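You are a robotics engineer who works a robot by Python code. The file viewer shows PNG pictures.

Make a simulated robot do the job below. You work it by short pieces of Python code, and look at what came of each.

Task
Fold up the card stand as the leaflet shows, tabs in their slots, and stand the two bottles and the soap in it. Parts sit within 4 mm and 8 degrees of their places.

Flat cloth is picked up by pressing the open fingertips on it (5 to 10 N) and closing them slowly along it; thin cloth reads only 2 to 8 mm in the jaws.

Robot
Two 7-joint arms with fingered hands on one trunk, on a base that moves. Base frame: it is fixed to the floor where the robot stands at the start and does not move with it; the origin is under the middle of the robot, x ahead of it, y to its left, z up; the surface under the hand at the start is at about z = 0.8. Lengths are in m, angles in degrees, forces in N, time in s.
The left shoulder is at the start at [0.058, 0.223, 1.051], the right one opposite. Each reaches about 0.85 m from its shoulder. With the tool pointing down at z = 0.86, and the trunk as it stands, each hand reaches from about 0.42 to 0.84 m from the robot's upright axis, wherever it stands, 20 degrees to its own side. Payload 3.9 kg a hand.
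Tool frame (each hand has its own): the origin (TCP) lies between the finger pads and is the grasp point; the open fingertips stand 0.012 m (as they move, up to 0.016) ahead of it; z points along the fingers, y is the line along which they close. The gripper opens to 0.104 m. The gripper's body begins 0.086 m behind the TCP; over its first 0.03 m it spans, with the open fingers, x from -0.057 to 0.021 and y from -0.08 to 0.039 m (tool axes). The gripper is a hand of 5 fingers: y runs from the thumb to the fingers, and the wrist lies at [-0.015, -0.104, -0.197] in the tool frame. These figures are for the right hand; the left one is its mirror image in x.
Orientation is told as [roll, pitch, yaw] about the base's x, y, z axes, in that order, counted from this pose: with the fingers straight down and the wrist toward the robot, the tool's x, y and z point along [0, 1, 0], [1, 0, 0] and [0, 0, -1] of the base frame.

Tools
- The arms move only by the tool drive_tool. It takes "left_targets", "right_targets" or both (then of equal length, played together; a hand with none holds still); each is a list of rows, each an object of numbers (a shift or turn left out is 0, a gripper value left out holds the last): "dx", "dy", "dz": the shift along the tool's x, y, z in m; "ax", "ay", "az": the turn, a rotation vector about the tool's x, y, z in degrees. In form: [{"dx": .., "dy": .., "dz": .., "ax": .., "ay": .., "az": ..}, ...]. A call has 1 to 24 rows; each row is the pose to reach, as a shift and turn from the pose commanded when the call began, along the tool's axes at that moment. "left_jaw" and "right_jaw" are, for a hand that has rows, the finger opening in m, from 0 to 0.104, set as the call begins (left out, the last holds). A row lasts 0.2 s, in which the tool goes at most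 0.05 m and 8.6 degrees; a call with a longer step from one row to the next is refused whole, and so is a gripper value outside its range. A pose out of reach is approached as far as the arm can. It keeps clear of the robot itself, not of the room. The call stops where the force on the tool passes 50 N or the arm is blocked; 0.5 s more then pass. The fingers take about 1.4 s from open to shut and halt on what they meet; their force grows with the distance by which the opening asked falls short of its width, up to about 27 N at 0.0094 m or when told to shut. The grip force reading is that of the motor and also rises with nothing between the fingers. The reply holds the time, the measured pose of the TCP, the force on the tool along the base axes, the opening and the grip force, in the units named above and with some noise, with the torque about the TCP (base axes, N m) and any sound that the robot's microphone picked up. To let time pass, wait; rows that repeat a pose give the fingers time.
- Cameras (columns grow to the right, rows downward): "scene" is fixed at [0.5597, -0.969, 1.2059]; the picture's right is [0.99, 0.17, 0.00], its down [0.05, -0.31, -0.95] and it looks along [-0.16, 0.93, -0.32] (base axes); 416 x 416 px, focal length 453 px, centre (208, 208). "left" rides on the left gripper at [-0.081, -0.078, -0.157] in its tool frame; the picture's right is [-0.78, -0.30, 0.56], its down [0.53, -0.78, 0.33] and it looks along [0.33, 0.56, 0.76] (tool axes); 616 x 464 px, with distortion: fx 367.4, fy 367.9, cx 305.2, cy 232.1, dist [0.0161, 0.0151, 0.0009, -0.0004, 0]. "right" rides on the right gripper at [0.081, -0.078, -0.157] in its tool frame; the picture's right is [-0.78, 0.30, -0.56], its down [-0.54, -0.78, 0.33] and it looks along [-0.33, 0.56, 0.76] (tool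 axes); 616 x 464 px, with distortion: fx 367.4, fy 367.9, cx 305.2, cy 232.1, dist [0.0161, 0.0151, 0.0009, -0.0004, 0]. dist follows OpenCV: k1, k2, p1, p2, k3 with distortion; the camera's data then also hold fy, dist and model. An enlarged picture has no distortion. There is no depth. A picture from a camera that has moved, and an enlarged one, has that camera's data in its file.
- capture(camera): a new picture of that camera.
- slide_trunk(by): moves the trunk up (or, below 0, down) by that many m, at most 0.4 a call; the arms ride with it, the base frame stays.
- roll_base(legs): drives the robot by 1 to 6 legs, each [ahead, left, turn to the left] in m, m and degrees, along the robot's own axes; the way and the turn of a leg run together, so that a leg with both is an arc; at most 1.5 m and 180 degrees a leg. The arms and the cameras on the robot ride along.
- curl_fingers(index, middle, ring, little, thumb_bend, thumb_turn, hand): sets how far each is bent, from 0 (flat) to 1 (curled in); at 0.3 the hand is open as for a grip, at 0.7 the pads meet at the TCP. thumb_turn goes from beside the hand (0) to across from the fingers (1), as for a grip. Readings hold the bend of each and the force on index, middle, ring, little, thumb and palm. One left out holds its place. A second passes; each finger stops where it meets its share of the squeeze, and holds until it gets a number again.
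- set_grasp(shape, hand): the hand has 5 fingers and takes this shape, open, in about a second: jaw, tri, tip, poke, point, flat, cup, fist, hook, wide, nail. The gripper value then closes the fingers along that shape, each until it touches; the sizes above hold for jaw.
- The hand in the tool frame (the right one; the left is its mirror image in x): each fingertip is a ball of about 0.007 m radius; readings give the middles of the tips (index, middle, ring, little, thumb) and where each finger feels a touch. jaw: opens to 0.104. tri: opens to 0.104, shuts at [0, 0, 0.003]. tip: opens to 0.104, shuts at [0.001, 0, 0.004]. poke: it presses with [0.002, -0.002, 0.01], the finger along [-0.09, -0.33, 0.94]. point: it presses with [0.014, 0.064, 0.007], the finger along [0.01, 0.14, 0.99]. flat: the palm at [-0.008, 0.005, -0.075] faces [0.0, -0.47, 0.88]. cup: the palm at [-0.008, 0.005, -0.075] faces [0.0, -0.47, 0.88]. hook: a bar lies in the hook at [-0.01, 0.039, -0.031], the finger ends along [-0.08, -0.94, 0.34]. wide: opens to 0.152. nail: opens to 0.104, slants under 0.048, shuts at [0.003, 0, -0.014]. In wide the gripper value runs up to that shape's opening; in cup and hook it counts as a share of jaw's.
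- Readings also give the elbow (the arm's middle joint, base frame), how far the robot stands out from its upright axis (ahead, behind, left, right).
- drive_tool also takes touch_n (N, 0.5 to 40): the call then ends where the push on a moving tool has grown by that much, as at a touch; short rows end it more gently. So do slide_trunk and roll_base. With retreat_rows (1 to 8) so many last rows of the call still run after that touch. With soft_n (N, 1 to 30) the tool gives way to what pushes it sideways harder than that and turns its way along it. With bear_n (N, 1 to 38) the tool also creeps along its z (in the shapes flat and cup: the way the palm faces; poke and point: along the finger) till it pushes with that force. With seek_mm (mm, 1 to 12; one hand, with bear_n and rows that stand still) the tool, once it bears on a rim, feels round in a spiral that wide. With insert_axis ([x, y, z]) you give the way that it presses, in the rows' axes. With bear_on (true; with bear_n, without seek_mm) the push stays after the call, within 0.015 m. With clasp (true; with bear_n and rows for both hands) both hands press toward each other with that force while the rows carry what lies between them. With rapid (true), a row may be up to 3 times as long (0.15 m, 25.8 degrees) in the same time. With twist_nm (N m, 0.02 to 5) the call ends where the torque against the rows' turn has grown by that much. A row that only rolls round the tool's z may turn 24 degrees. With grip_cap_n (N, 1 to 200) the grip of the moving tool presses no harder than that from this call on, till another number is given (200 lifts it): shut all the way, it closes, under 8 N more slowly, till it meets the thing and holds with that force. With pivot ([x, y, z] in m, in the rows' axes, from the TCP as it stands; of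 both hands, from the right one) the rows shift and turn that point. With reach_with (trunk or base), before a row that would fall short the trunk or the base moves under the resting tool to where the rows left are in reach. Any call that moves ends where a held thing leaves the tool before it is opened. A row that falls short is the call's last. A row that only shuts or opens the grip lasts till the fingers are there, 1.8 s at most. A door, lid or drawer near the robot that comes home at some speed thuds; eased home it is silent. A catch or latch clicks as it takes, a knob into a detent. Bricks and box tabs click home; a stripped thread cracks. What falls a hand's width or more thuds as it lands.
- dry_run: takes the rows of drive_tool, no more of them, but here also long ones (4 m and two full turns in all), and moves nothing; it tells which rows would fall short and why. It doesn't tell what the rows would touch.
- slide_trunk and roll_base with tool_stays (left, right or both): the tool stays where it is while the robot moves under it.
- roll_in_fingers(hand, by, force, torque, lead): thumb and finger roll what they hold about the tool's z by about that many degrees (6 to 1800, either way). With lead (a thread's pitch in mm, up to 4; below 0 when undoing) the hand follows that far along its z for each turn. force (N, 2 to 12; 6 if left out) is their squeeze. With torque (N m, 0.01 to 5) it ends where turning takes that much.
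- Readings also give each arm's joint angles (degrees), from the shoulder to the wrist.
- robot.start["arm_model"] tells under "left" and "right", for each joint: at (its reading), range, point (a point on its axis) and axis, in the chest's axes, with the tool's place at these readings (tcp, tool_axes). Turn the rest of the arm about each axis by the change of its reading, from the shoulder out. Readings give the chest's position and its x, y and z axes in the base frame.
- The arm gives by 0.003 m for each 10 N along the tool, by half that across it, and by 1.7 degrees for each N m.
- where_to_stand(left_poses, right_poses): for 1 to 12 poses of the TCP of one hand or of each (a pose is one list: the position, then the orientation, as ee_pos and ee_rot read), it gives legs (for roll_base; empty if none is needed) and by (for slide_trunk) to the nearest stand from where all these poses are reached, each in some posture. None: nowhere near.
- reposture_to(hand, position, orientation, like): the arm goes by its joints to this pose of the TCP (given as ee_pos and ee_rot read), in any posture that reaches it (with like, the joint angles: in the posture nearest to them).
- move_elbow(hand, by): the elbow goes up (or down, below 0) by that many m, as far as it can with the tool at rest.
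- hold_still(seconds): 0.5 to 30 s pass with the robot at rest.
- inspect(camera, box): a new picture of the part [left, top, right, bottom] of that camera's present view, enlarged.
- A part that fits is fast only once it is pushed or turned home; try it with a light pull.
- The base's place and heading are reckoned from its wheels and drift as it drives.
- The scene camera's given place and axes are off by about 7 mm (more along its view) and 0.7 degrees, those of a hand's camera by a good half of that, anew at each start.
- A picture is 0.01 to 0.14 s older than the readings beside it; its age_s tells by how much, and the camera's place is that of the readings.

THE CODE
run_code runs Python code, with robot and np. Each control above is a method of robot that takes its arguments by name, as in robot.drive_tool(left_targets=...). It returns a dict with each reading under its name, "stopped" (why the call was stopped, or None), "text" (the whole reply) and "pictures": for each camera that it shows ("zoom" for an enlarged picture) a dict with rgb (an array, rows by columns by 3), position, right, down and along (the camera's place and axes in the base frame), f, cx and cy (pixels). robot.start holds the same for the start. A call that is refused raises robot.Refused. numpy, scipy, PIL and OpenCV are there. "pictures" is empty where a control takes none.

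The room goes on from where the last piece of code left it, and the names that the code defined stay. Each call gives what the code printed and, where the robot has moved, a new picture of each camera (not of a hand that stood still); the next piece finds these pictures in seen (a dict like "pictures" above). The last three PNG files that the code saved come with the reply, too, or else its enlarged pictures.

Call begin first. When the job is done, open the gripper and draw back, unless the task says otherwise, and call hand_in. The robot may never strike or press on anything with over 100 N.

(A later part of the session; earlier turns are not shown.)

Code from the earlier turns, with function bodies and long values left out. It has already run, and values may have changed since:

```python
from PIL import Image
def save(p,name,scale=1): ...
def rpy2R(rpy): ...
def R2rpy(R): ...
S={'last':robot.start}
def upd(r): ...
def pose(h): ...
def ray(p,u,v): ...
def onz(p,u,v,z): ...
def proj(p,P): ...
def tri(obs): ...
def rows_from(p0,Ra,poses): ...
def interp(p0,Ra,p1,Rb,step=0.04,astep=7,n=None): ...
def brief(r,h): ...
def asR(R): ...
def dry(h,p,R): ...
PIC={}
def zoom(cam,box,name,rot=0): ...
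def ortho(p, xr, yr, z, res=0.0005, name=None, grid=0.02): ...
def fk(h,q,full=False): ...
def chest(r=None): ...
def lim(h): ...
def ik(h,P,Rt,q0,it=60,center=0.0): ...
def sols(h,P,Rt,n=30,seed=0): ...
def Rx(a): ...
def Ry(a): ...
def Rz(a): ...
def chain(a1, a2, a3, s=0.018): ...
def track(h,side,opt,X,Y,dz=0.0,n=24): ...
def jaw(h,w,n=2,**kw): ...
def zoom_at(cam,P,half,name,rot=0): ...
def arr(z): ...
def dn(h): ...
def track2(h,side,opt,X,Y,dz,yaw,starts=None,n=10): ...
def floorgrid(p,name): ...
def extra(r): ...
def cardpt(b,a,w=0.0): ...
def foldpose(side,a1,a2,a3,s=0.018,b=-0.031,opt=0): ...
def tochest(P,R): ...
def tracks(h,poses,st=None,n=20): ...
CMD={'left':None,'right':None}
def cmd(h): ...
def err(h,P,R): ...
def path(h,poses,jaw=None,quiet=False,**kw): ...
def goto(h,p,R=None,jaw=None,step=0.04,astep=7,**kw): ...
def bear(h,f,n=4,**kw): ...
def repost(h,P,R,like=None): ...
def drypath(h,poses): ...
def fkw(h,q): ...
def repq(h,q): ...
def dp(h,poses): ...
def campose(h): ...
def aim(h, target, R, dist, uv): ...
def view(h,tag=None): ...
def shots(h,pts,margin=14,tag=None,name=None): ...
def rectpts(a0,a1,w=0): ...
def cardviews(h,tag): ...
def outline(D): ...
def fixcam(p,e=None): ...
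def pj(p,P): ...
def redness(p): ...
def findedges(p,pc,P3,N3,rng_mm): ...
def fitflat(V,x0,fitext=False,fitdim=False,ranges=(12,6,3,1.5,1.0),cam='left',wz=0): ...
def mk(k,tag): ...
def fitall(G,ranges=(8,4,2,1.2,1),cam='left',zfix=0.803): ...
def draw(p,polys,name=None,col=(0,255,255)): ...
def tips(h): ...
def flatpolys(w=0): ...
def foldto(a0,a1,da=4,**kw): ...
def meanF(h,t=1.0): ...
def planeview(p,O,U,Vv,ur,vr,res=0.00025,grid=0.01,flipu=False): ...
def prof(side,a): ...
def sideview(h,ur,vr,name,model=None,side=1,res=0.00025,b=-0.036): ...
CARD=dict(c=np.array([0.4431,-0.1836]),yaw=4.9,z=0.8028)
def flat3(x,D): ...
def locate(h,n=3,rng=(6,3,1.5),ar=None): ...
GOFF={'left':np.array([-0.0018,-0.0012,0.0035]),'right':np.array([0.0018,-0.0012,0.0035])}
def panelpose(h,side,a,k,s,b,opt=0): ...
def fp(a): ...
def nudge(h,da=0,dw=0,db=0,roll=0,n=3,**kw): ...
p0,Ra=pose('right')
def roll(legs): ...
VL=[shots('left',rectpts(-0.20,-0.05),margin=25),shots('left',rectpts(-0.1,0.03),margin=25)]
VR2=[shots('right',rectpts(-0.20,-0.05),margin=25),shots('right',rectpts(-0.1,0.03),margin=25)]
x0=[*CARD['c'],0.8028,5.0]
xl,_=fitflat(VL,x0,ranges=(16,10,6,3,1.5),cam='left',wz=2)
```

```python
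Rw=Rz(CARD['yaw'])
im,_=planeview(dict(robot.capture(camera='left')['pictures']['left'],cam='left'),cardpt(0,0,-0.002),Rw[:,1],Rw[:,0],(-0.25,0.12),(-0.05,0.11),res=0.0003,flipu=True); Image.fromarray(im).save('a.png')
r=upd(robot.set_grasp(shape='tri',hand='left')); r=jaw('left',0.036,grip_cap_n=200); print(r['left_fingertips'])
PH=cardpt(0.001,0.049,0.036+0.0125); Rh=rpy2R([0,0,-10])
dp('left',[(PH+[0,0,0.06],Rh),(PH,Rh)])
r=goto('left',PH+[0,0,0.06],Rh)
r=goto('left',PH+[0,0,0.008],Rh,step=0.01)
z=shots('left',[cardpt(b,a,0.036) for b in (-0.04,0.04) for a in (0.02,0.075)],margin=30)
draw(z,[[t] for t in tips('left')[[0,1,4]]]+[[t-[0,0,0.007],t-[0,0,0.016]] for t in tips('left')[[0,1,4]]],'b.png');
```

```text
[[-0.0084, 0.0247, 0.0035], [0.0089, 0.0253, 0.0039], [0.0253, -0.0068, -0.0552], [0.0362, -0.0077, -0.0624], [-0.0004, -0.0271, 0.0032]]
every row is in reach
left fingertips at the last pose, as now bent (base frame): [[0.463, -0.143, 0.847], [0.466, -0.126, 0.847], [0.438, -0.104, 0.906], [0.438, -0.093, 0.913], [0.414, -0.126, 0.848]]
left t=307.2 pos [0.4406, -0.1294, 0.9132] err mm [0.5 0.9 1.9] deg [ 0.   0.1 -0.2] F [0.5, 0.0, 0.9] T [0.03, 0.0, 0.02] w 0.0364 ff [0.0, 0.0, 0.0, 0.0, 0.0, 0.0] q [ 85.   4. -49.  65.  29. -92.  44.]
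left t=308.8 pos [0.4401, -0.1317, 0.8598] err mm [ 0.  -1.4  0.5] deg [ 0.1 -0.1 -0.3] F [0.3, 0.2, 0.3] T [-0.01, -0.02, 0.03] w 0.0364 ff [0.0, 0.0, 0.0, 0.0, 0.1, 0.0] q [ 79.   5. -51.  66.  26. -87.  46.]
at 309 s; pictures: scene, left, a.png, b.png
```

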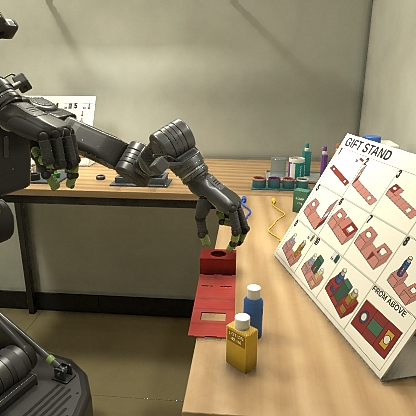

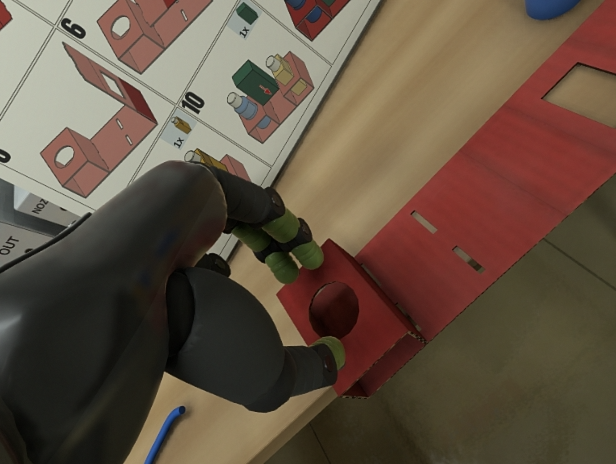

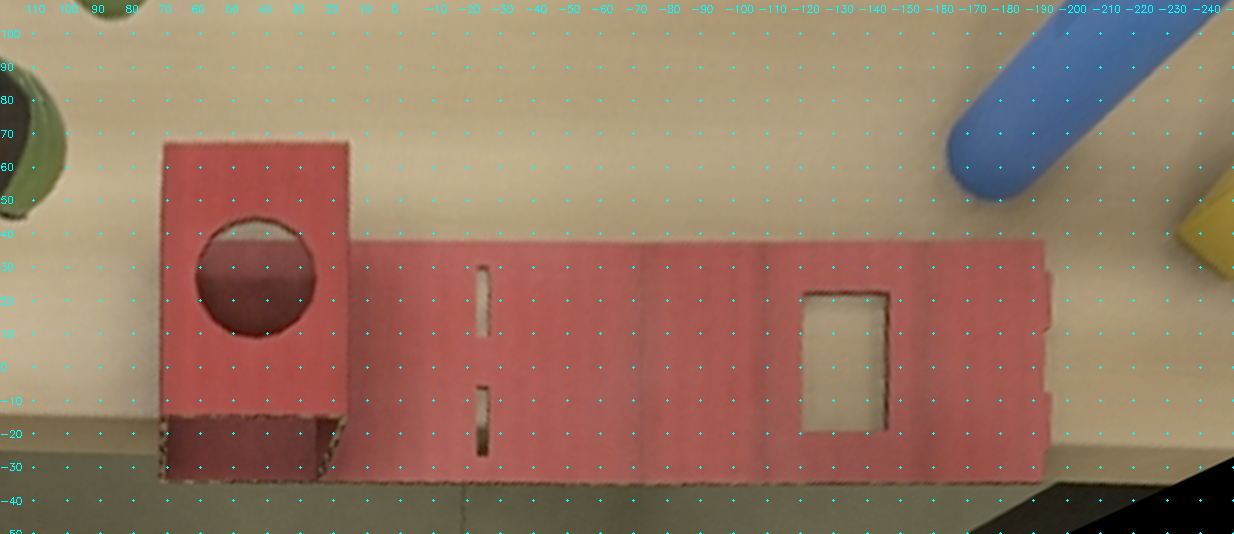

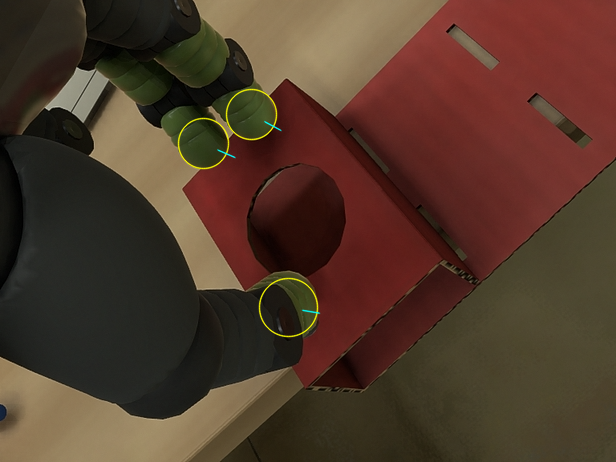

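```python
r=goto('left',PH+[0,0.001,0.002],Rh,step=0.002)
r=bear('left',6,10,bear_on=True); meanF('left')
VL=[shots('left',rectpts(-0.20,-0.05),margin=25),shots('left',rectpts(-0.1,0.03),margin=25)]
xl,_=fitflat(VL,[*CARD['c'],0.8028,CARD['yaw']],ranges=(6,3,1.5),cam='left',wz=2)
r=jaw('right',0.02)
GS=dict(h='right',side=-1,k=1,s=0.028,b=-0.031,opt=0)
P,R=fp((0,0,0)); print(P)
dp('right',[(np.array([0.26,-0.32,0.95]),Rz(6)@rpy2R([0,-50,0])),(P+R@[0,0,-0.13]+[0,0,0.06],R),(P,R)]+[fp(a) for a in [(45,3,0),(90,6,0),(120,8,0),(100,35,0),(90,70,0),(77,116,0)]])
print(S['last']['right_joint angles'])
```

```text
left t=310.1 pos [0.4391, -0.129, 0.854] err mm [-1.   0.3  0.7] deg [ 0.1 -0.1 -0.3] F [-0.4, 0.7, 0.8] T [-0.01, -0.02, 0.02] w 0.0364 ff [0.1, 0.1, 0.0, 0.0, 0.1, 0.0] q [ 79.   5. -51.  66.  26. -87.  46.]
left t=312.3 stop None pos [0.4407, -0.1292, 0.8503] rot [0.0, -0.1, -10.3] F [-0.1, 1.2, 5.4] w 0.0361 gf 0.0 ff [1.5, 0.0, 0.0, 0.0, 4.2, 0.1]
meanF [-1.18, 0.67, 5.76] T [-0.04, 0.06, 0.01] touch [[-0.0123, 0.0261, 0.0114], None, None, None, [-0.0032, -0.0296, 0.0123]] other [0.11, 0.24, 0.05] 
n 162 med err mm 0.09 pose [ 0.4457 -0.1787  0.8022  5.2059] ext [-0.2842 -1.1846  3.2079] [-0.0538 -0.0661 -0.5148]
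[ 0.4241 -0.3198  0.803 ]
every row is in reach
right fingertips at the last pose, as now bent (base frame): [[0.42, -0.238, 0.812], [0.368, -0.229, 0.831], [0.358, -0.214, 0.83], [0.35, -0.204, 0.828], [0.418, -0.23, 0.846]]
[112.2, 56.7, -75.3, 124.3, 70.7, -81.9, 57.9]
at 315 s; pictures: scene, right, left, 452_zoom.png, 454_zoom.png
```

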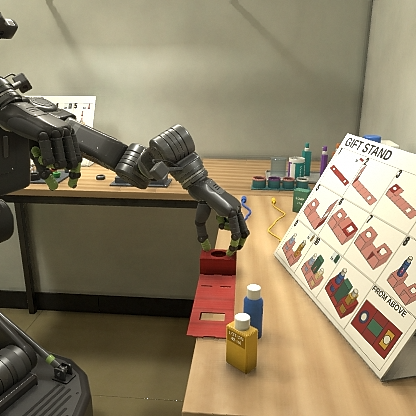

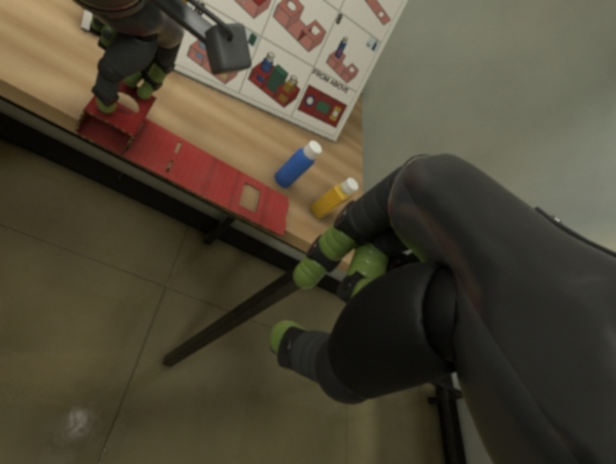

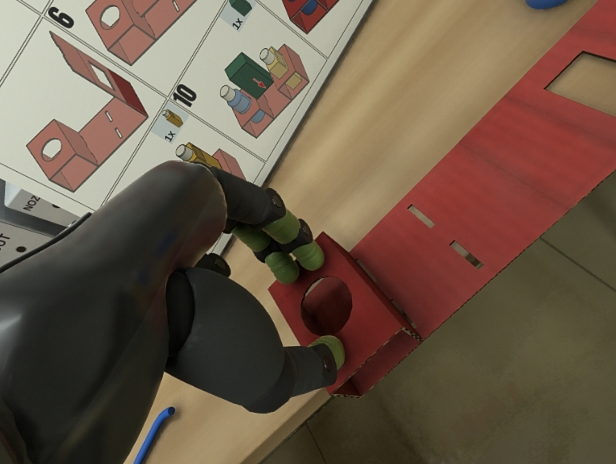

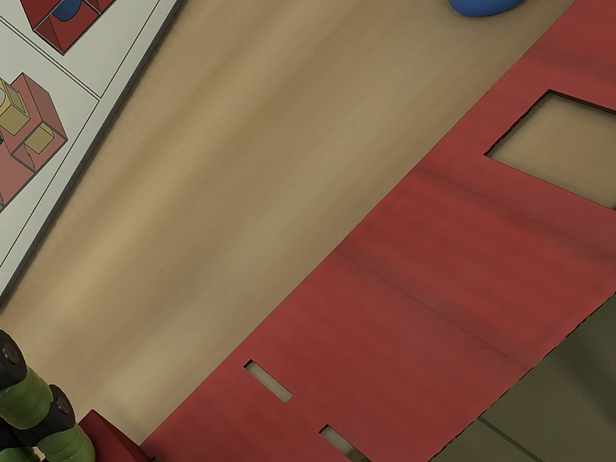

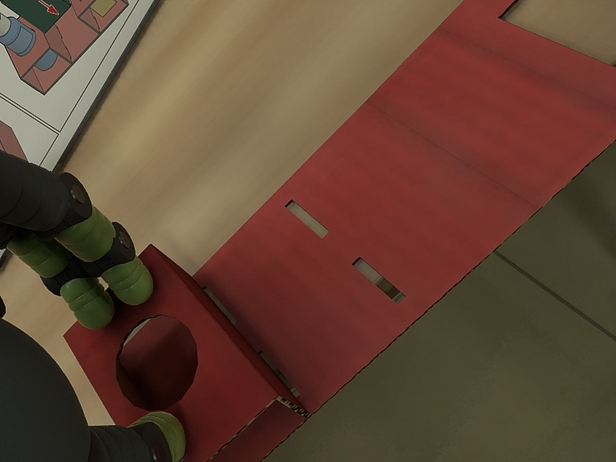

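```python
r=goto('right',[0.27,-0.32,0.93],Rz(6)@rpy2R([0,-30,0])); upd(robot.hold_still(seconds=0.5))
VR2=[shots('right',rectpts(-0.20,-0.05),margin=15),shots('right',rectpts(-0.1,0.03),margin=15)]
xr,_=fitflat(VR2,xl[:4],ranges=(6,3,1.5),cam='right',wz=2)
CARD.update(c=(xl[:2]+xr[:2])/2,yaw=(xl[3]+xr[3])/2); print(CARD)
P,R=fp((0,0,0))
r=goto('right',P+R@[0,0,-0.13]+[0,0,0.06],R)
r=goto('right',P+R@[0,0,-0.03],R,step=0.015)
upd(robot.hold_still(seconds=0.5))
z=shots('right',[cardpt(-0.036,-0.2),cardpt(-0.036,-0.06),*tips('right')[[0,4]]],margin=25)
draw(z,[[cardpt(-.036,-0.07,w),cardpt(-.036,-0.1907,w)] for w in (0,-0.002)]+[[t] for t in tips('right')[[0,4]]],'a.png');
```

```text
right t=316.3 pos [0.2694, -0.3205, 0.9303] err mm [-0.6 -0.5  0.3] deg [-0.1  0.1  0.1] F [1.0, 0.0, -0.3] T [0.0, 0.01, -0.03] w 0.0191 ff [0.0, 0.0, 0.0, 0.0, 0.1, 0.0] q [ 90.  66. -79. 123.  37. -44.  57.]
n 210 med err mm 0.16 pose [ 0.4434 -0.1797  0.8041  5.0696] ext [0.8576 0.4993 6.8738] [ 0.1125  0.0645 -0.1853]
{'c': array([ 0.4446, -0.1792]), 'yaw': np.float64(5.137723691752567), 'z': 0.8028}
right t=319.2 pos [0.2919, -0.3313, 0.8638] err mm [-1.2 -0.1  0.8] deg [ 0.1 -0.   0.2] F [1.4, 0.1, 0.2] T [-0.01, -0.01, -0.02] w 0.0191 ff [0.0, 0.0, 0.1, 0.0, 0.1, 0.1] q [  38.   47.  -58.   93. -110.  -56.  156.]
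right t=322.0 pos [0.3927, -0.322, 0.8023] err mm [ 0.   0.2 -0.7] deg [0.2 0.1 0.1] F [0.5, 0.0, 0.0] T [0.03, 0.0, 0.0] w 0.0191 ff [0.0, 0.1, 0.0, 0.1, 0.0, 0.0] q [  49.   28.  -65.   58. -119.  -61.  171.]
at 323 s; pictures: scene, right, a.png
```

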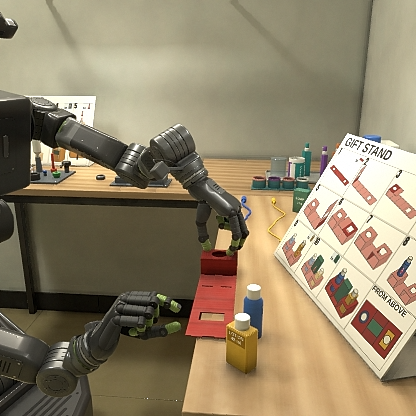

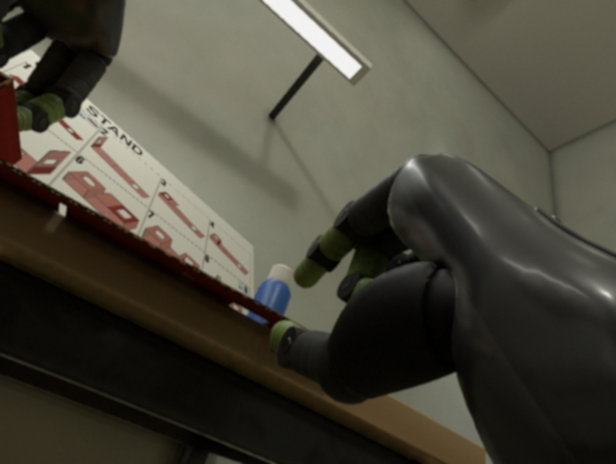

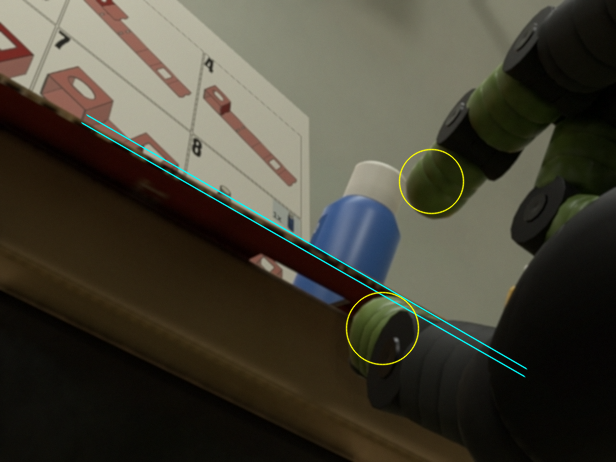

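```python
r=goto('right',P+R@[0,0,-0.16]+[0,-0.02,0.05],R)
Pq=P+R@[0,0,-0.16]+[0,-0.04,0.06]
ss=sols('right',*tochest(Pq,R),n=30)
for q in ss: print(np.round(q))
q,ok=ik('right',*tochest(Pq,R),[24,20,-8,90,-10,35,30]); print(q,ok)
try: r=repost('right',Pq,R,like=q)
except robot.Refused as ex: print(ex)
```

```text
right t=323.9 pos [0.2633, -0.3536, 0.8527] err mm [ 0.1  0.3 -0.3] deg [0.1 0.2 0.1] F [0.1, 0.0, 0.4] T [0.05, -0.03, -0.01] w 0.0191 ff [0.0, 0.0, 0.1, 0.0, 0.0, 0.0] q [  35.   52.  -59.   95. -111.  -60.  159.]
[ 15.  -1.  20.  94. -49.  46.  63.]
[ 15.  36. -19.  94.  33.  39.   3.]
[ 27.  50. -45.  94.  61.  53. -15.]
[ 25. -18.  41.  94. -74.  64.  75.]
[  27.   50.  -44.   94. -119.  -53.  165.]
[11.5758 19.5282 -0.818  94.1956 -4.9433 34.8184 31.176 ] True
right  [0.2634, -0.374, 0.864] [ 18.  42. -28.  94.  46.  44.  -6.] (array([ 0.0002, -0.0001,  0.001 ]), array([-0.0836,  0.0549,  0.2623]))
at 329 s; pictures: scene, right
```

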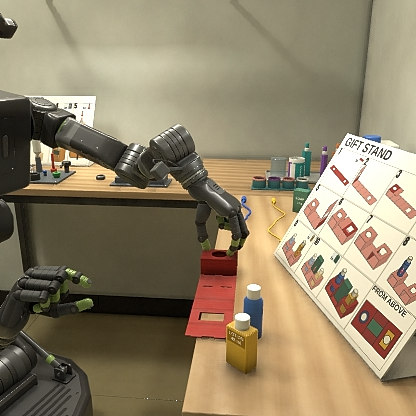

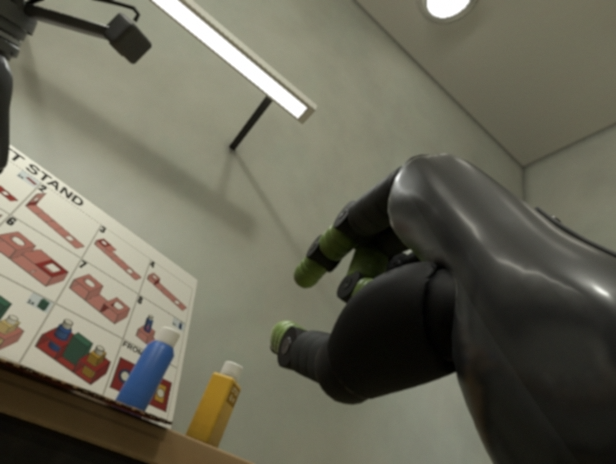

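```python
r=goto('right',P+R@[0,0,-0.08],R,step=0.02)
r=upd(robot.move_elbow(hand='right',by=-0.03)); print(extra(r),r['right_joint angles'],r['right_elbow'])
dp('right',[(P,R)]+[fp(a) for a in [(45,3,0),(90,6,0),(120,8,0),(100,35,0),(90,70,0),(77,116,0)]])
r=goto('right',P+R@[0,0,-0.012],R,step=0.015)
r=goto('right',P+R@[0,0,0.002],R,step=0.0015,touch_n=2.5); meanF('right',0.5)
z=shots('right',[cardpt(-0.036,-0.17),cardpt(-0.036,-0.09),*tips('right')[[0,4]]],margin=25,name='a.png')
p,Ra=pose('right'); print('contact b', (Rz(CARD['yaw']).T@(p+Ra@GOFF['right']-cardpt(0,0))))
```

```text
right t=330.2 pos [0.3432, -0.3269, 0.8025] err mm [ 0.3 -0.2 -0.5] deg [-0.1  0.   0.2] F [0.0, -0.3, -0.3] T [0.0, 0.0, 0.04] w 0.0191 ff [0.0, 0.1, 0.0, 0.0, 0.1, 0.1] q [ 31.  27. -37.  72.  38.  50.  -3.]
 [26.1, 18.9, -21.1, 71.6, 15.5, 45.3, 9.5] [-0.1507, -0.3455, 0.7605]
right hand would fall short: row 7 (row 7: the arm would meet the robot's body; short by 0.0 m and 10.0 degrees; another posture of the arm reaches the last pose; with reach_with the robot looks for a place from which the rows are in reach)
right fingertips at the last pose, as now bent (base frame): [[0.419, -0.238, 0.813], [0.367, -0.228, 0.831], [0.358, -0.213, 0.83], [0.35, -0.202, 0.829], [0.417, -0.229, 0.847]]
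right t=332.8 pos [0.4112, -0.3212, 0.803] err mm [ 0.6 -0.6  0. ] deg [-0.2  0.1  0.2] F [-0.4, 0.2, 1.2] T [0.02, 0.03, -0.02] w 0.0191 ff [0.0, 0.0, 0.0, 0.1, 0.1, 0.0] q [ 39.  13. -24.  52.  14.  50.  11.]
right t=335.5 pos [0.4244, -0.3197, 0.8028] err mm [-0.1 -0.3 -0.2] deg [-0.2  0.1 -0. ] F [-0.1, 0.2, -0.1] T [0.0, 0.0, 0.03] w 0.0191 ff [0.0, 0.0, 0.0, 0.0, 0.0, 0.0] q [ 42.  11. -25.  47.  13.  52.  12.]
meanF [0.32, -0.37, 0.31] T [-0.04, 0.03, 0.02] touch None other [-0.09, -0.16, 6.73] 
contact b [-0.0291 -0.1361 -0.0011]
at 336 s; pictures: scene, right, a.png
```

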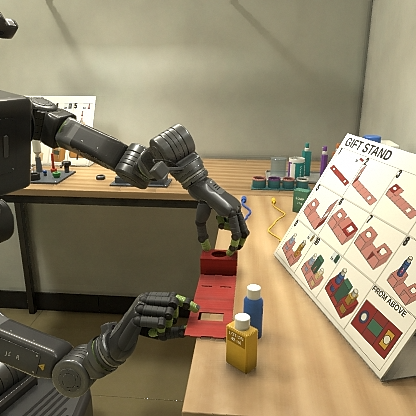

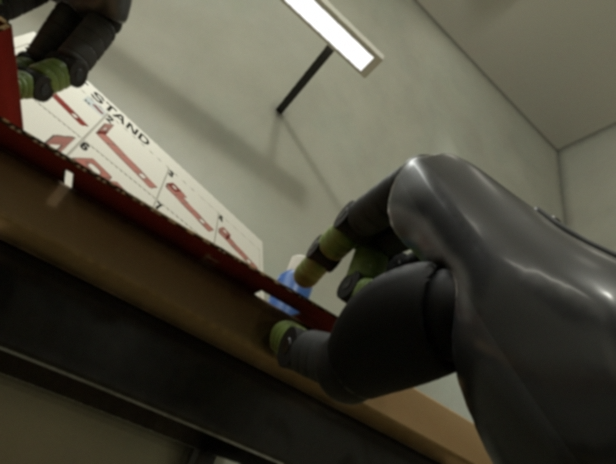

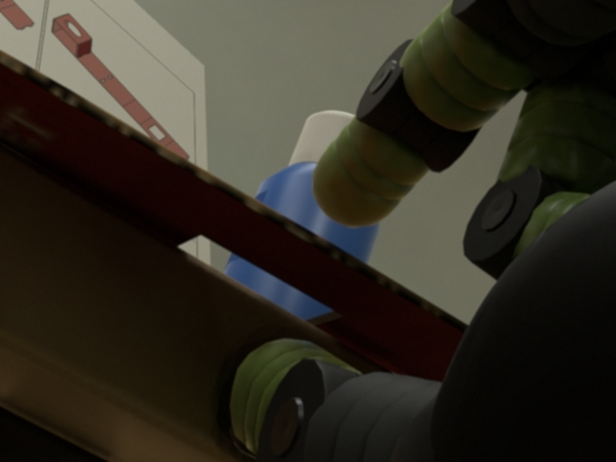

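```python
GS['b']=-0.029
r=goto('right',*fp((0,0,0)),step=0.002)
r=jaw('right',0.0,n=3,grip_cap_n=12); meanF('right')
r=foldto((0,0,0),(15,2,0),da=3); meanF('right')
r=foldto((15,2,0),(50,4,0),da=3); meanF('right')
sideview('right',(-0.17,0.05),(-0.015,0.11),'a.png',(50,4,0),side=-1);
```

```text
right t=336.6 pos [0.4246, -0.3195, 0.8028] err mm [ 0.1 -0.1 -0.2] deg [-0.2  0.1  0.3] F [-1.1, -0.1, -0.4] T [0.02, -0.01, 0.0] w 0.0191 ff [0.0, 0.0, 0.0, 0.1, 0.7, 0.0] q [ 42.  11. -25.  47.  13.  52.  12.]
meanF [0.28, -1.43, 1.36] T [0.01, 0.0, -0.03] touch [[0.0055, 0.0016, 0.0042], None, None, None, [0.0024, -0.0011, 0.0012]] other [0.35, 1.2, 6.0] 
right t=341.2 pos [0.4242, -0.3168, 0.8201] err mm [-0.1 -0.3 -0.9] deg [ 0.1 -0.1 -0. ] F [-0.2, 0.0, -1.2] T [-0.03, 0.08, 0.01] w 0.0003 ff [10.3, 0.0, 0.1, 0.0, 11.5, 0.1] q [ 44.  16. -28.  50.   6.  51.   6.]
meanF [-0.08, -0.18, -1.09] T [-0.02, -0.02, -0.01] touch [[0.0039, 0.0, 0.0037], None, None, None, [0.0027, -0.0021, 0.0034]] other [-0.46, 0.09, 6.21] 
right t=345.2 pos [0.4224, -0.2948, 0.854] err mm [ 0.2 -1.5 -0.2] deg [-0.1 -0.3 -0.1] F [0.3, -2.8, -2.1] T [-0.03, 0.04, 0.0] w 0.0003 ff [10.5, 0.0, 0.1, 0.0, 12.5, 0.0] q [ 49.  27. -39.  64. -10.  40.  -2.]
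meanF [-0.07, -1.01, -1.08] T [-0.03, -0.01, 0.0] touch [[0.0034, 0.0001, 0.0045], None, None, None, [0.0044, -0.0024, 0.0033]] other [-0.58, 1.58, 6.07]
at 346 s; pictures: scene, right, a.png
```

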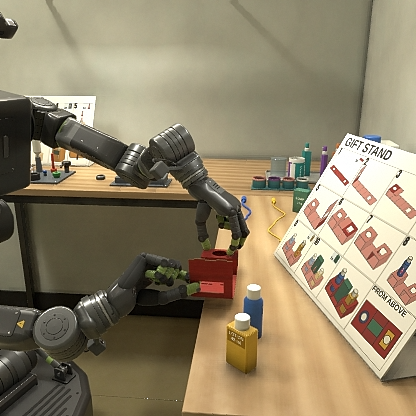

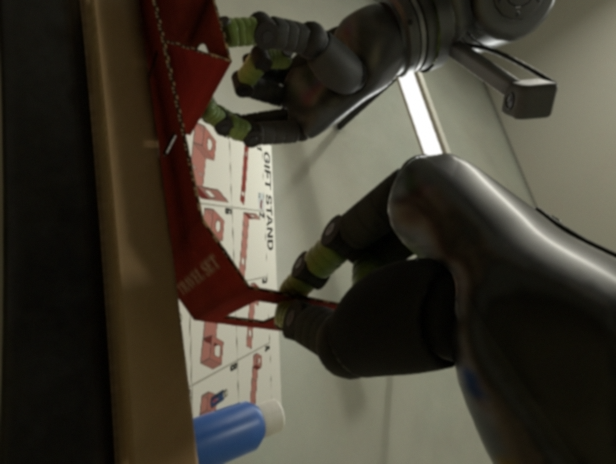

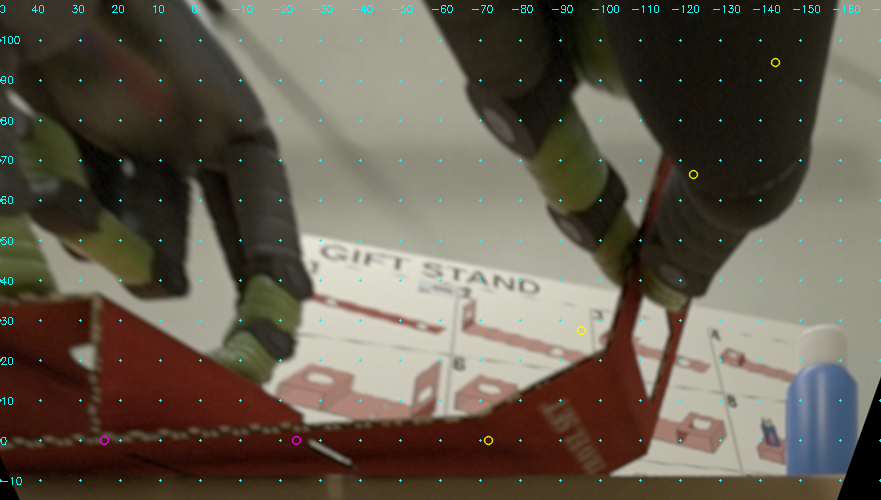

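```python
p0,Ra=cmd('right'); P1,R1=fp((38,40,0))
r=goto('right',P1,R1,step=0.002,astep=3)
r=bear('left',10,6,bear_on=True); meanF('right')
sideview('right',(-0.15,0.085),(-0.015,0.11),'a.png',(38,40,0),side=-1);
```

```text
right t=348.5 pos [0.4227, -0.2865, 0.8514] err mm [ 1.1  0.6 -2. ] deg [0.1 0.  0.1] F [0.6, -0.5, 0.0] T [0.02, -0.02, 0.0] w 0.0003 ff [11.4, 0.0, 0.0, 0.1, 12.0, 0.0] q [ 55.  34. -48.  70. -22.  34.  -4.]
left t=350.0 stop None pos [0.4404, -0.131, 0.8518] rot [-0.3, -0.6, -10.2] F [0.1, -1.2, 10.7] w 0.0379 gf 0.1 ff [4.3, 0.0, 0.0, 0.1, 5.7, 0.0]
meanF [-0.29, -0.49, -1.67] T [0.0, -0.02, 0.02] touch [[0.0045, 0.0004, 0.0043], None, None, None, [0.0044, -0.0025, 0.0024]] other [0.03, 0.46, 10.53]
at 351 s; pictures: scene, right, a.png
```

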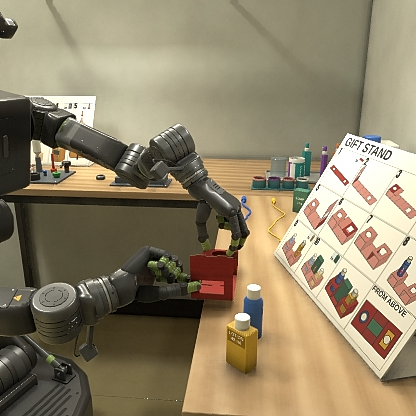

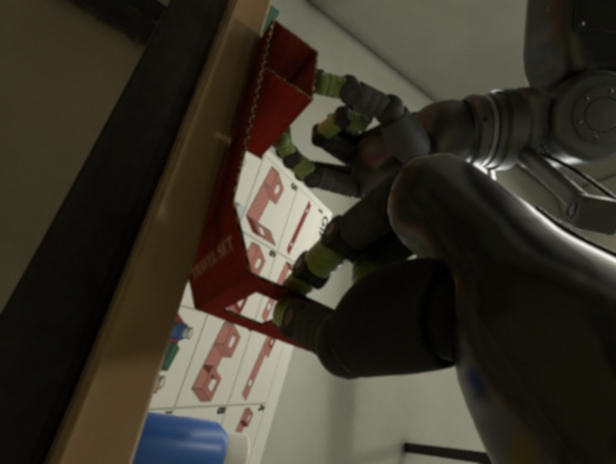

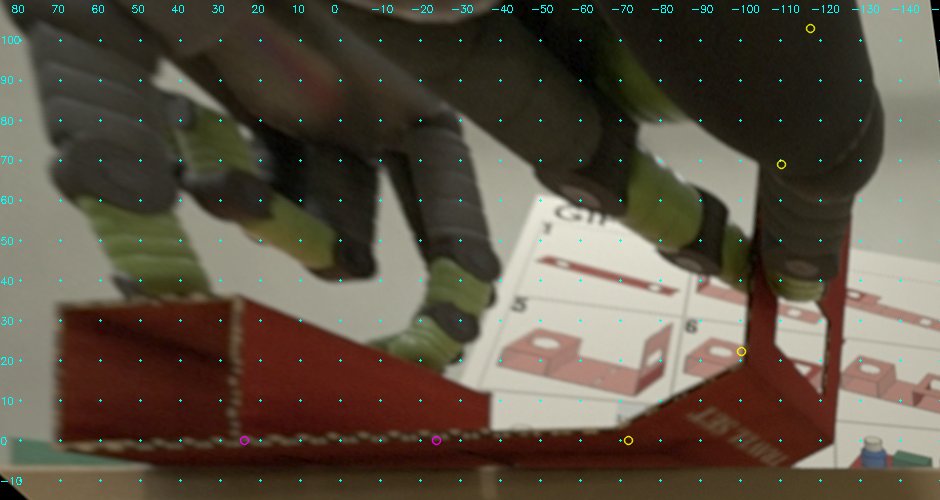

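```python
r=bear('left',15,6,bear_on=True); meanF('right')
sideview('right',(-0.15,0.085),(-0.015,0.11),'a.png',(38,40,0),side=-1);
r=foldto((38,40,0),(58,46,0),da=3); meanF('right')
sideview('right',(-0.15,0.085),(-0.015,0.11),'b.png',(58,46,0),side=-1);
```

```text
left t=352.5 stop None pos [0.4396, -0.1319, 0.8505] rot [-0.4, -0.4, -10.4] F [-1.3, 0.3, 16.0] w 0.0353 gf 0.0 ff [3.5, 0.0, 0.0, 0.1, 12.4, 0.0]
meanF [0.0, -0.28, -2.33] T [0.0, 0.02, 0.0] touch [[0.0037, 0.0002, 0.0036], None, None, None, [0.0037, -0.0013, 0.003]] other [-0.58, 0.76, 15.97] 
right t=355.9 pos [0.4201, -0.2659, 0.8607] err mm [ 0.5 -1.4 -0.3] deg [-0.   0.2 -0.3] F [0.3, -1.7, -2.0] T [-0.04, -0.01, 0.02] w 0.0003 ff [10.6, 0.0, 0.0, 0.0, 11.8, 0.1] q [ 69.  40. -68.  80. -39.  20.   3.]
meanF [-0.01, -1.72, -1.97] T [0.01, 0.01, 0.0] touch [[0.0015, 0.001, 0.0043], None, None, None, [0.0027, -0.0005, 0.0024]] other [-0.45, 0.99, 15.76]
at 357 s; pictures: scene, right, a.png, b.png
```

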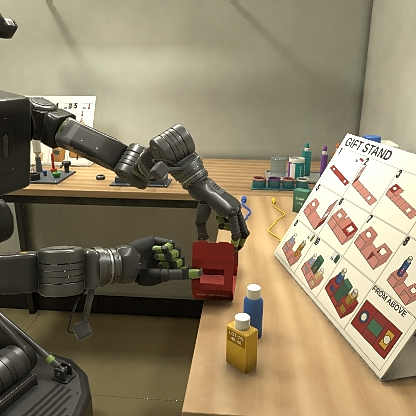

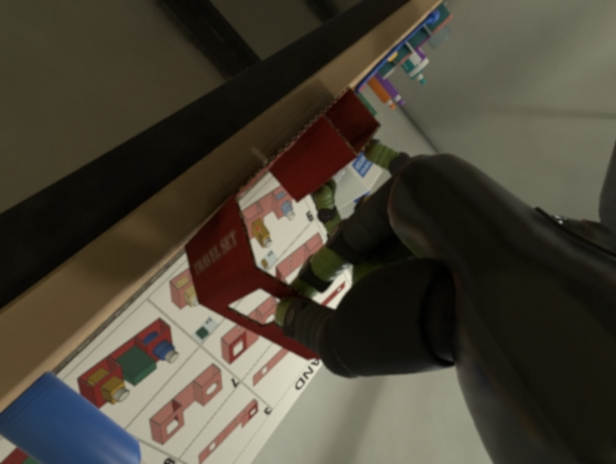

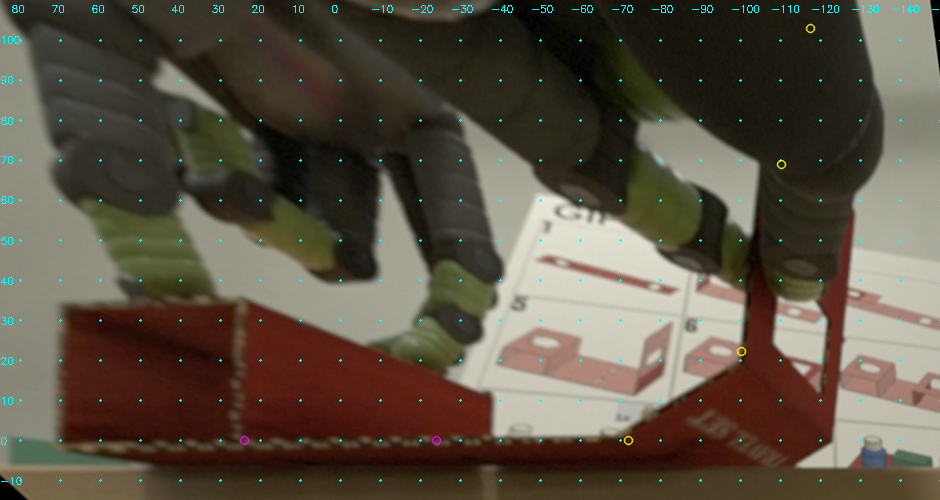

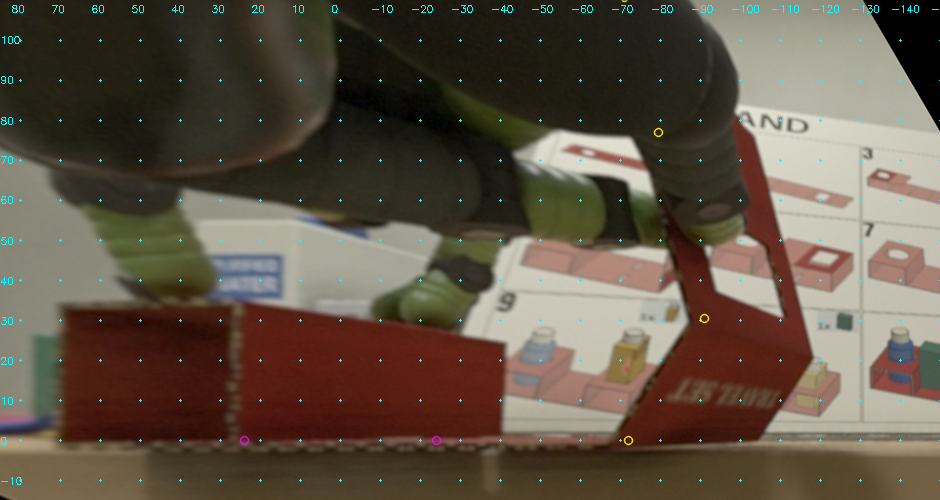

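```python
ARANGE=(-0.068,-0.005)
zs=[shots('left',rectpts(-0.08,0.03),margin=15)]
xl,_=fitflat(zs,[*CARD['c'],0.8028,CARD['yaw']],ranges=(6,3,1.5),cam='left',wz=2)
print(Rz(CARD['yaw']).T@(xl[:3]-cardpt(0,0)))
draw(zs[0],flatpolys(),'a.png')
r=foldto((58,46,0),(86,42,0),da=3); meanF('right')
sideview('right',(-0.13,0.085),(-0.015,0.12),'b.png',(86,42,0),side=-1);
```

```text
n 50 med err mm 0.05 pose [ 0.4457 -0.1791  0.8025  2.563 ] ext [-0.2842 -1.1846  3.2079] [-0.0538 -0.0661 -0.5148]
[ 0.0011  0.     -0.0003]
right t=359.5 pos [0.4163, -0.2365, 0.8614] err mm [-0.8  0.6  0.9] deg [ 0.  -0.2 -0. ] F [1.4, -1.4, -1.6] T [0.02, 0.02, -0.02] w 0.0003 ff [11.2, 0.0, 0.1, 0.0, 11.9, 0.0] q [  98.   39. -110.   88.  -54.    2.   21.]
meanF [0.45, -1.45, -0.94] T [0.0, -0.01, -0.01] touch [[0.0013, 0.0008, 0.0046], None, None, None, [0.0007, -0.0003, 0.0019]] other [-0.17, 1.17, 15.17]
at 360 s; pictures: scene, right, a.png, b.png
```

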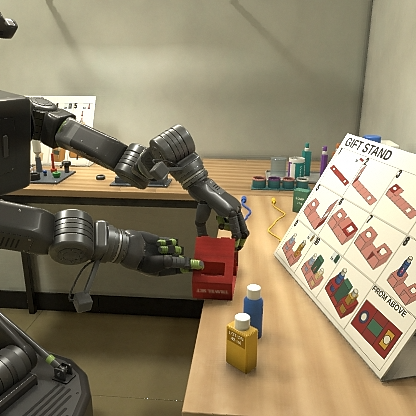

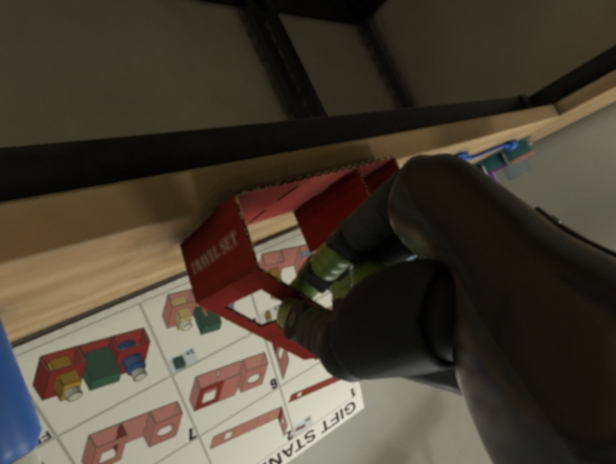

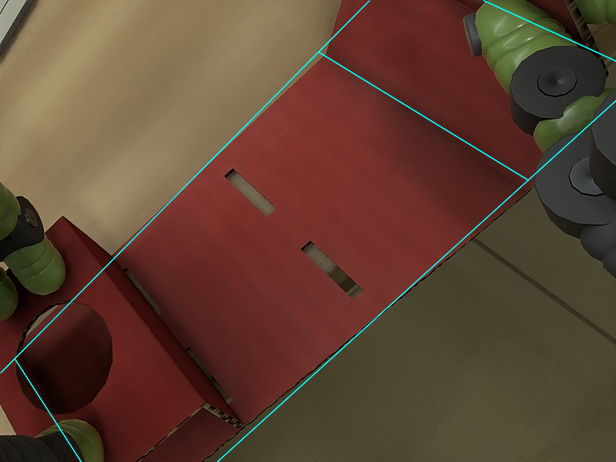

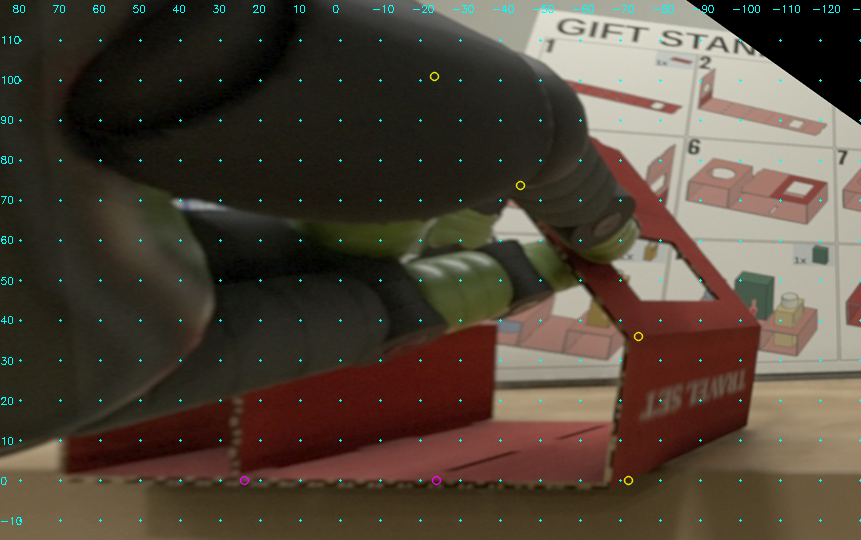

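```python
def reloc(ar=(-0.068,-0.005),h='left',name=None):
    global ARANGE; ARANGE=ar
    xs=[]
    for i in range(2):
        z=shots(h,rectpts(-0.08,0.03),margin=15)
        x,_=fitflat([z],[*CARD['c'],0.8028,CARD['yaw']],ranges=(5,3,1.5),cam=h,wz=2); xs.append(x[:4])
    x=np.mean(xs,0); CARD.update(c=x[:2].copy(),yaw=float(x[3]))
    if name: draw(z,flatpolys(),name)
    return x
def incard(P): return Rz(CARD['yaw']).T@(np.array(P)-cardpt(0,0,-0.001))
reloc(name='a.png')
p,Ra=cmd('right'); c=incard(p+Ra@GOFF['right']); print('pinch in card',c)
sideview('right',(-0.13,0.085),(-0.015,0.12),'b.png',(86,42,0),side=-1);
```

```text
n 24 med err mm 0.04 pose [ 0.445  -0.1784  0.8028  1.5911] ext [-0.2842 -1.1846  3.2079] [-0.0538 -0.0661 -0.5148]
n 20 med err mm 0.05 pose [ 0.4447 -0.1786  0.8028  2.0925] ext [-0.2842 -1.1846  3.2079] [-0.0538 -0.0661 -0.5148]
pinch in card [-0.026  -0.0595  0.058 ]
at 360 s; pictures: a.png, b.png
```

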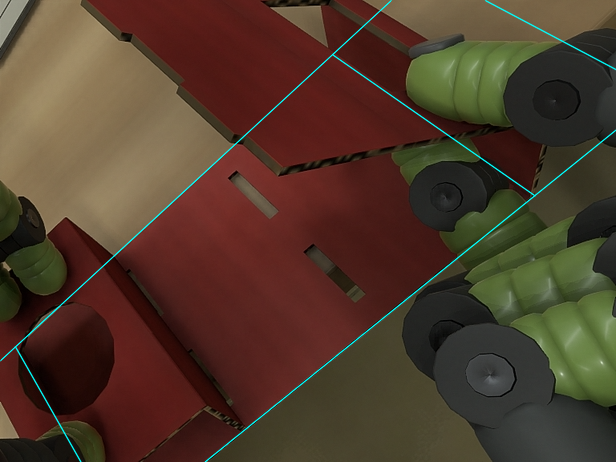

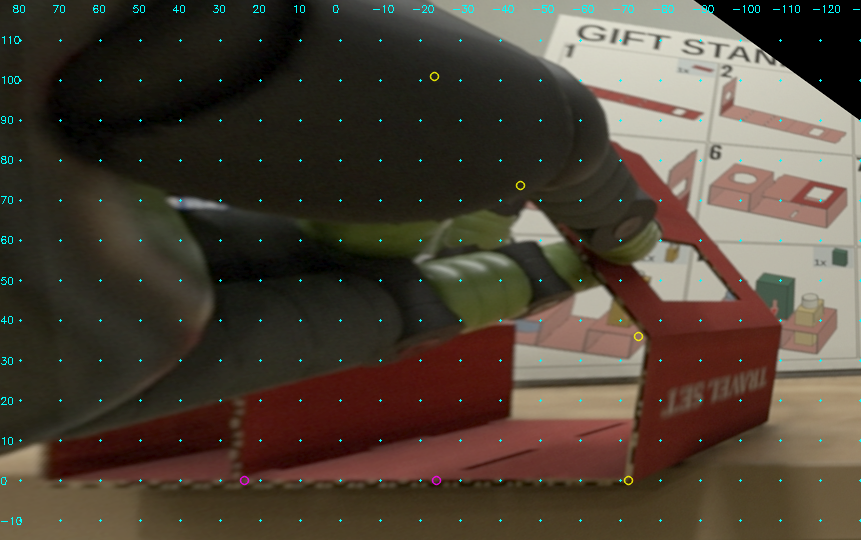

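```python
CARD['yaw']=2.3; CARD['c']=np.array([0.445,-0.1786])
GS['b']=-0.0265; GS['dyaw']=2.0
def fp(a):
    h=GS['h']; P,R=panelpose(h,GS['side'],a,GS['k'],GS['s'],GS['b'],GS['opt'])
    R2=Rz(GS.get('dyaw',0))@R
    return P+R@GOFF[h]-R2@GOFF[h],R2
print(fp((84,42,0))[0],cmd('right')[0])
dp('right',[fp(a) for a in [(100,32,0),(114,24,0),(100,40,0),(88,72,0),(80,100,0),(70,117,0)]])
r=foldto((84,42,0),(100,32,0),da=3); meanF('right')
sideview('right',(-0.13,0.085),(-0.015,0.12),'a.png',(100,32,0),side=-1);
save(robot.capture(camera='left')['pictures']['left'],'b.png')
```

```text
[ 0.4173 -0.2372  0.861 ] [ 0.4171 -0.2371  0.8605]
every row is in reach
right fingertips at the last pose, as now bent (base frame): [[0.421, -0.237, 0.826], [0.358, -0.23, 0.832], [0.349, -0.214, 0.832], [0.345, -0.203, 0.831], [0.419, -0.235, 0.838]]
right t=362.2 pos [0.4167, -0.2257, 0.8589] err mm [-0.1 -0.9  0.3] deg [0. 0. 0.] F [-0.1, -2.4, -2.4] T [-0.05, 0.03, -0.02] w 0.0003 ff [11.2, 0.1, 0.0, 0.0, 11.3, 0.0] q [ 108.   33. -125.   90.  -48.   -7.   23.]
meanF [0.72, -2.6, -2.58] T [0.02, 0.02, -0.02] touch [[0.0008, 0.0008, 0.0045], None, None, None, [0.0013, -0.0013, 0.0028]] other [-1.25, 2.26, 15.64]
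at 363 s; pictures: scene, right, a.png, b.png
```

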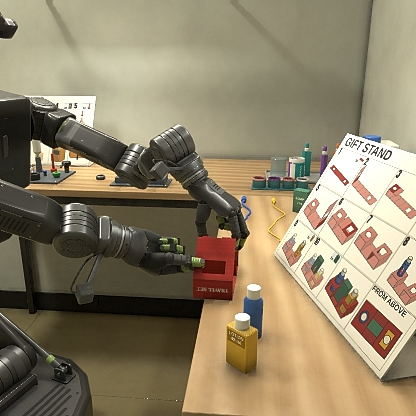

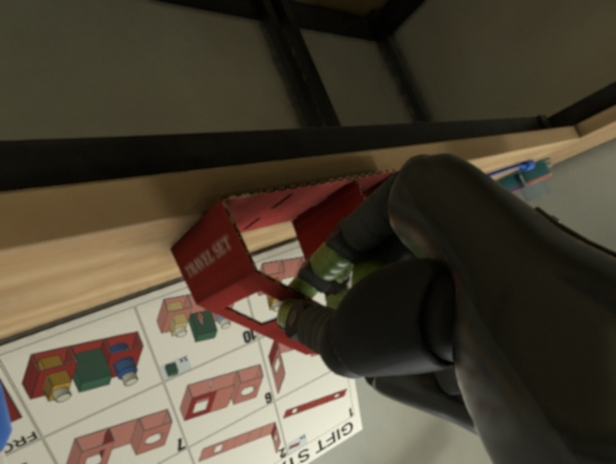

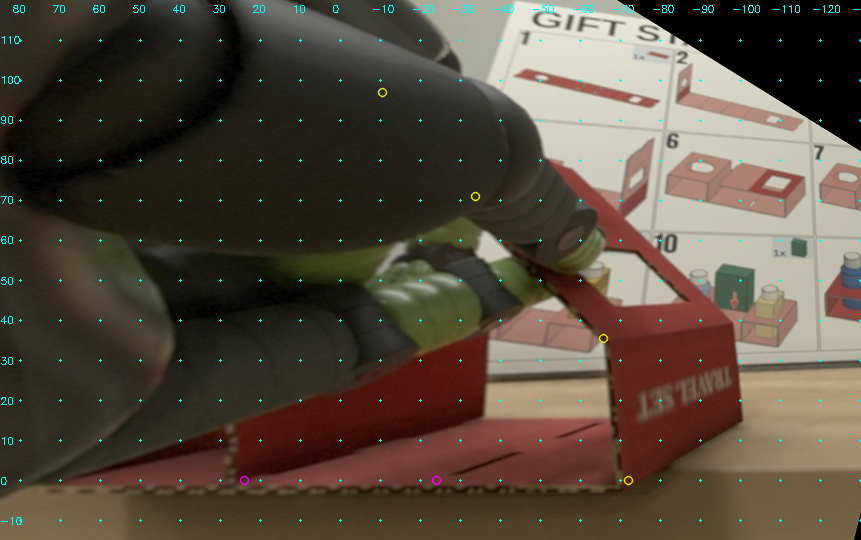

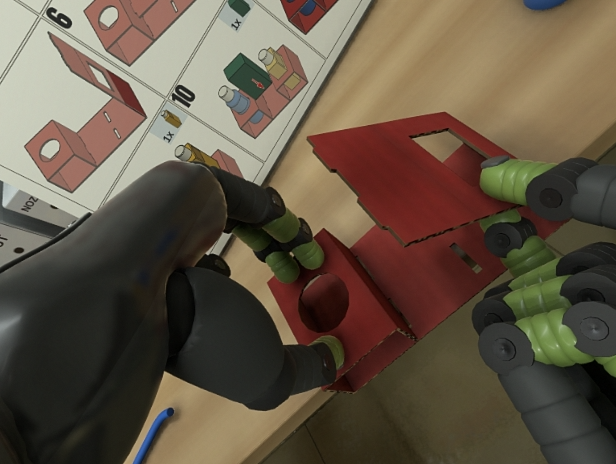

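```python
r=foldto((100,32,0),(110,30,0),da=2); meanF('right')
sideview('right',(-0.13,0.085),(-0.015,0.12),'a.png',(110,30,0),side=-1);
save(robot.capture(camera='left')['pictures']['left'],'b.png')
```

```text
right t=364.6 pos [0.4164, -0.2179, 0.8531] err mm [-0.  -1.9 -0.8] deg [ 0.2 -0.  -0. ] F [0.9, -3.0, -2.4] T [0.01, 0.05, -0.01] w 0.0003 ff [11.1, 0.1, 0.1, 0.0, 11.0, 0.1] q [ 117.   25. -138.   91.  -40.  -13.   20.]
meanF [0.76, -2.9, -2.11] T [0.03, 0.04, 0.0] touch [[0.001, 0.0011, 0.0035], None, None, None, [0.0004, -0.0009, 0.0025]] other [-0.56, 3.22, 14.91]
at 366 s; pictures: scene, right, a.png, b.png
```

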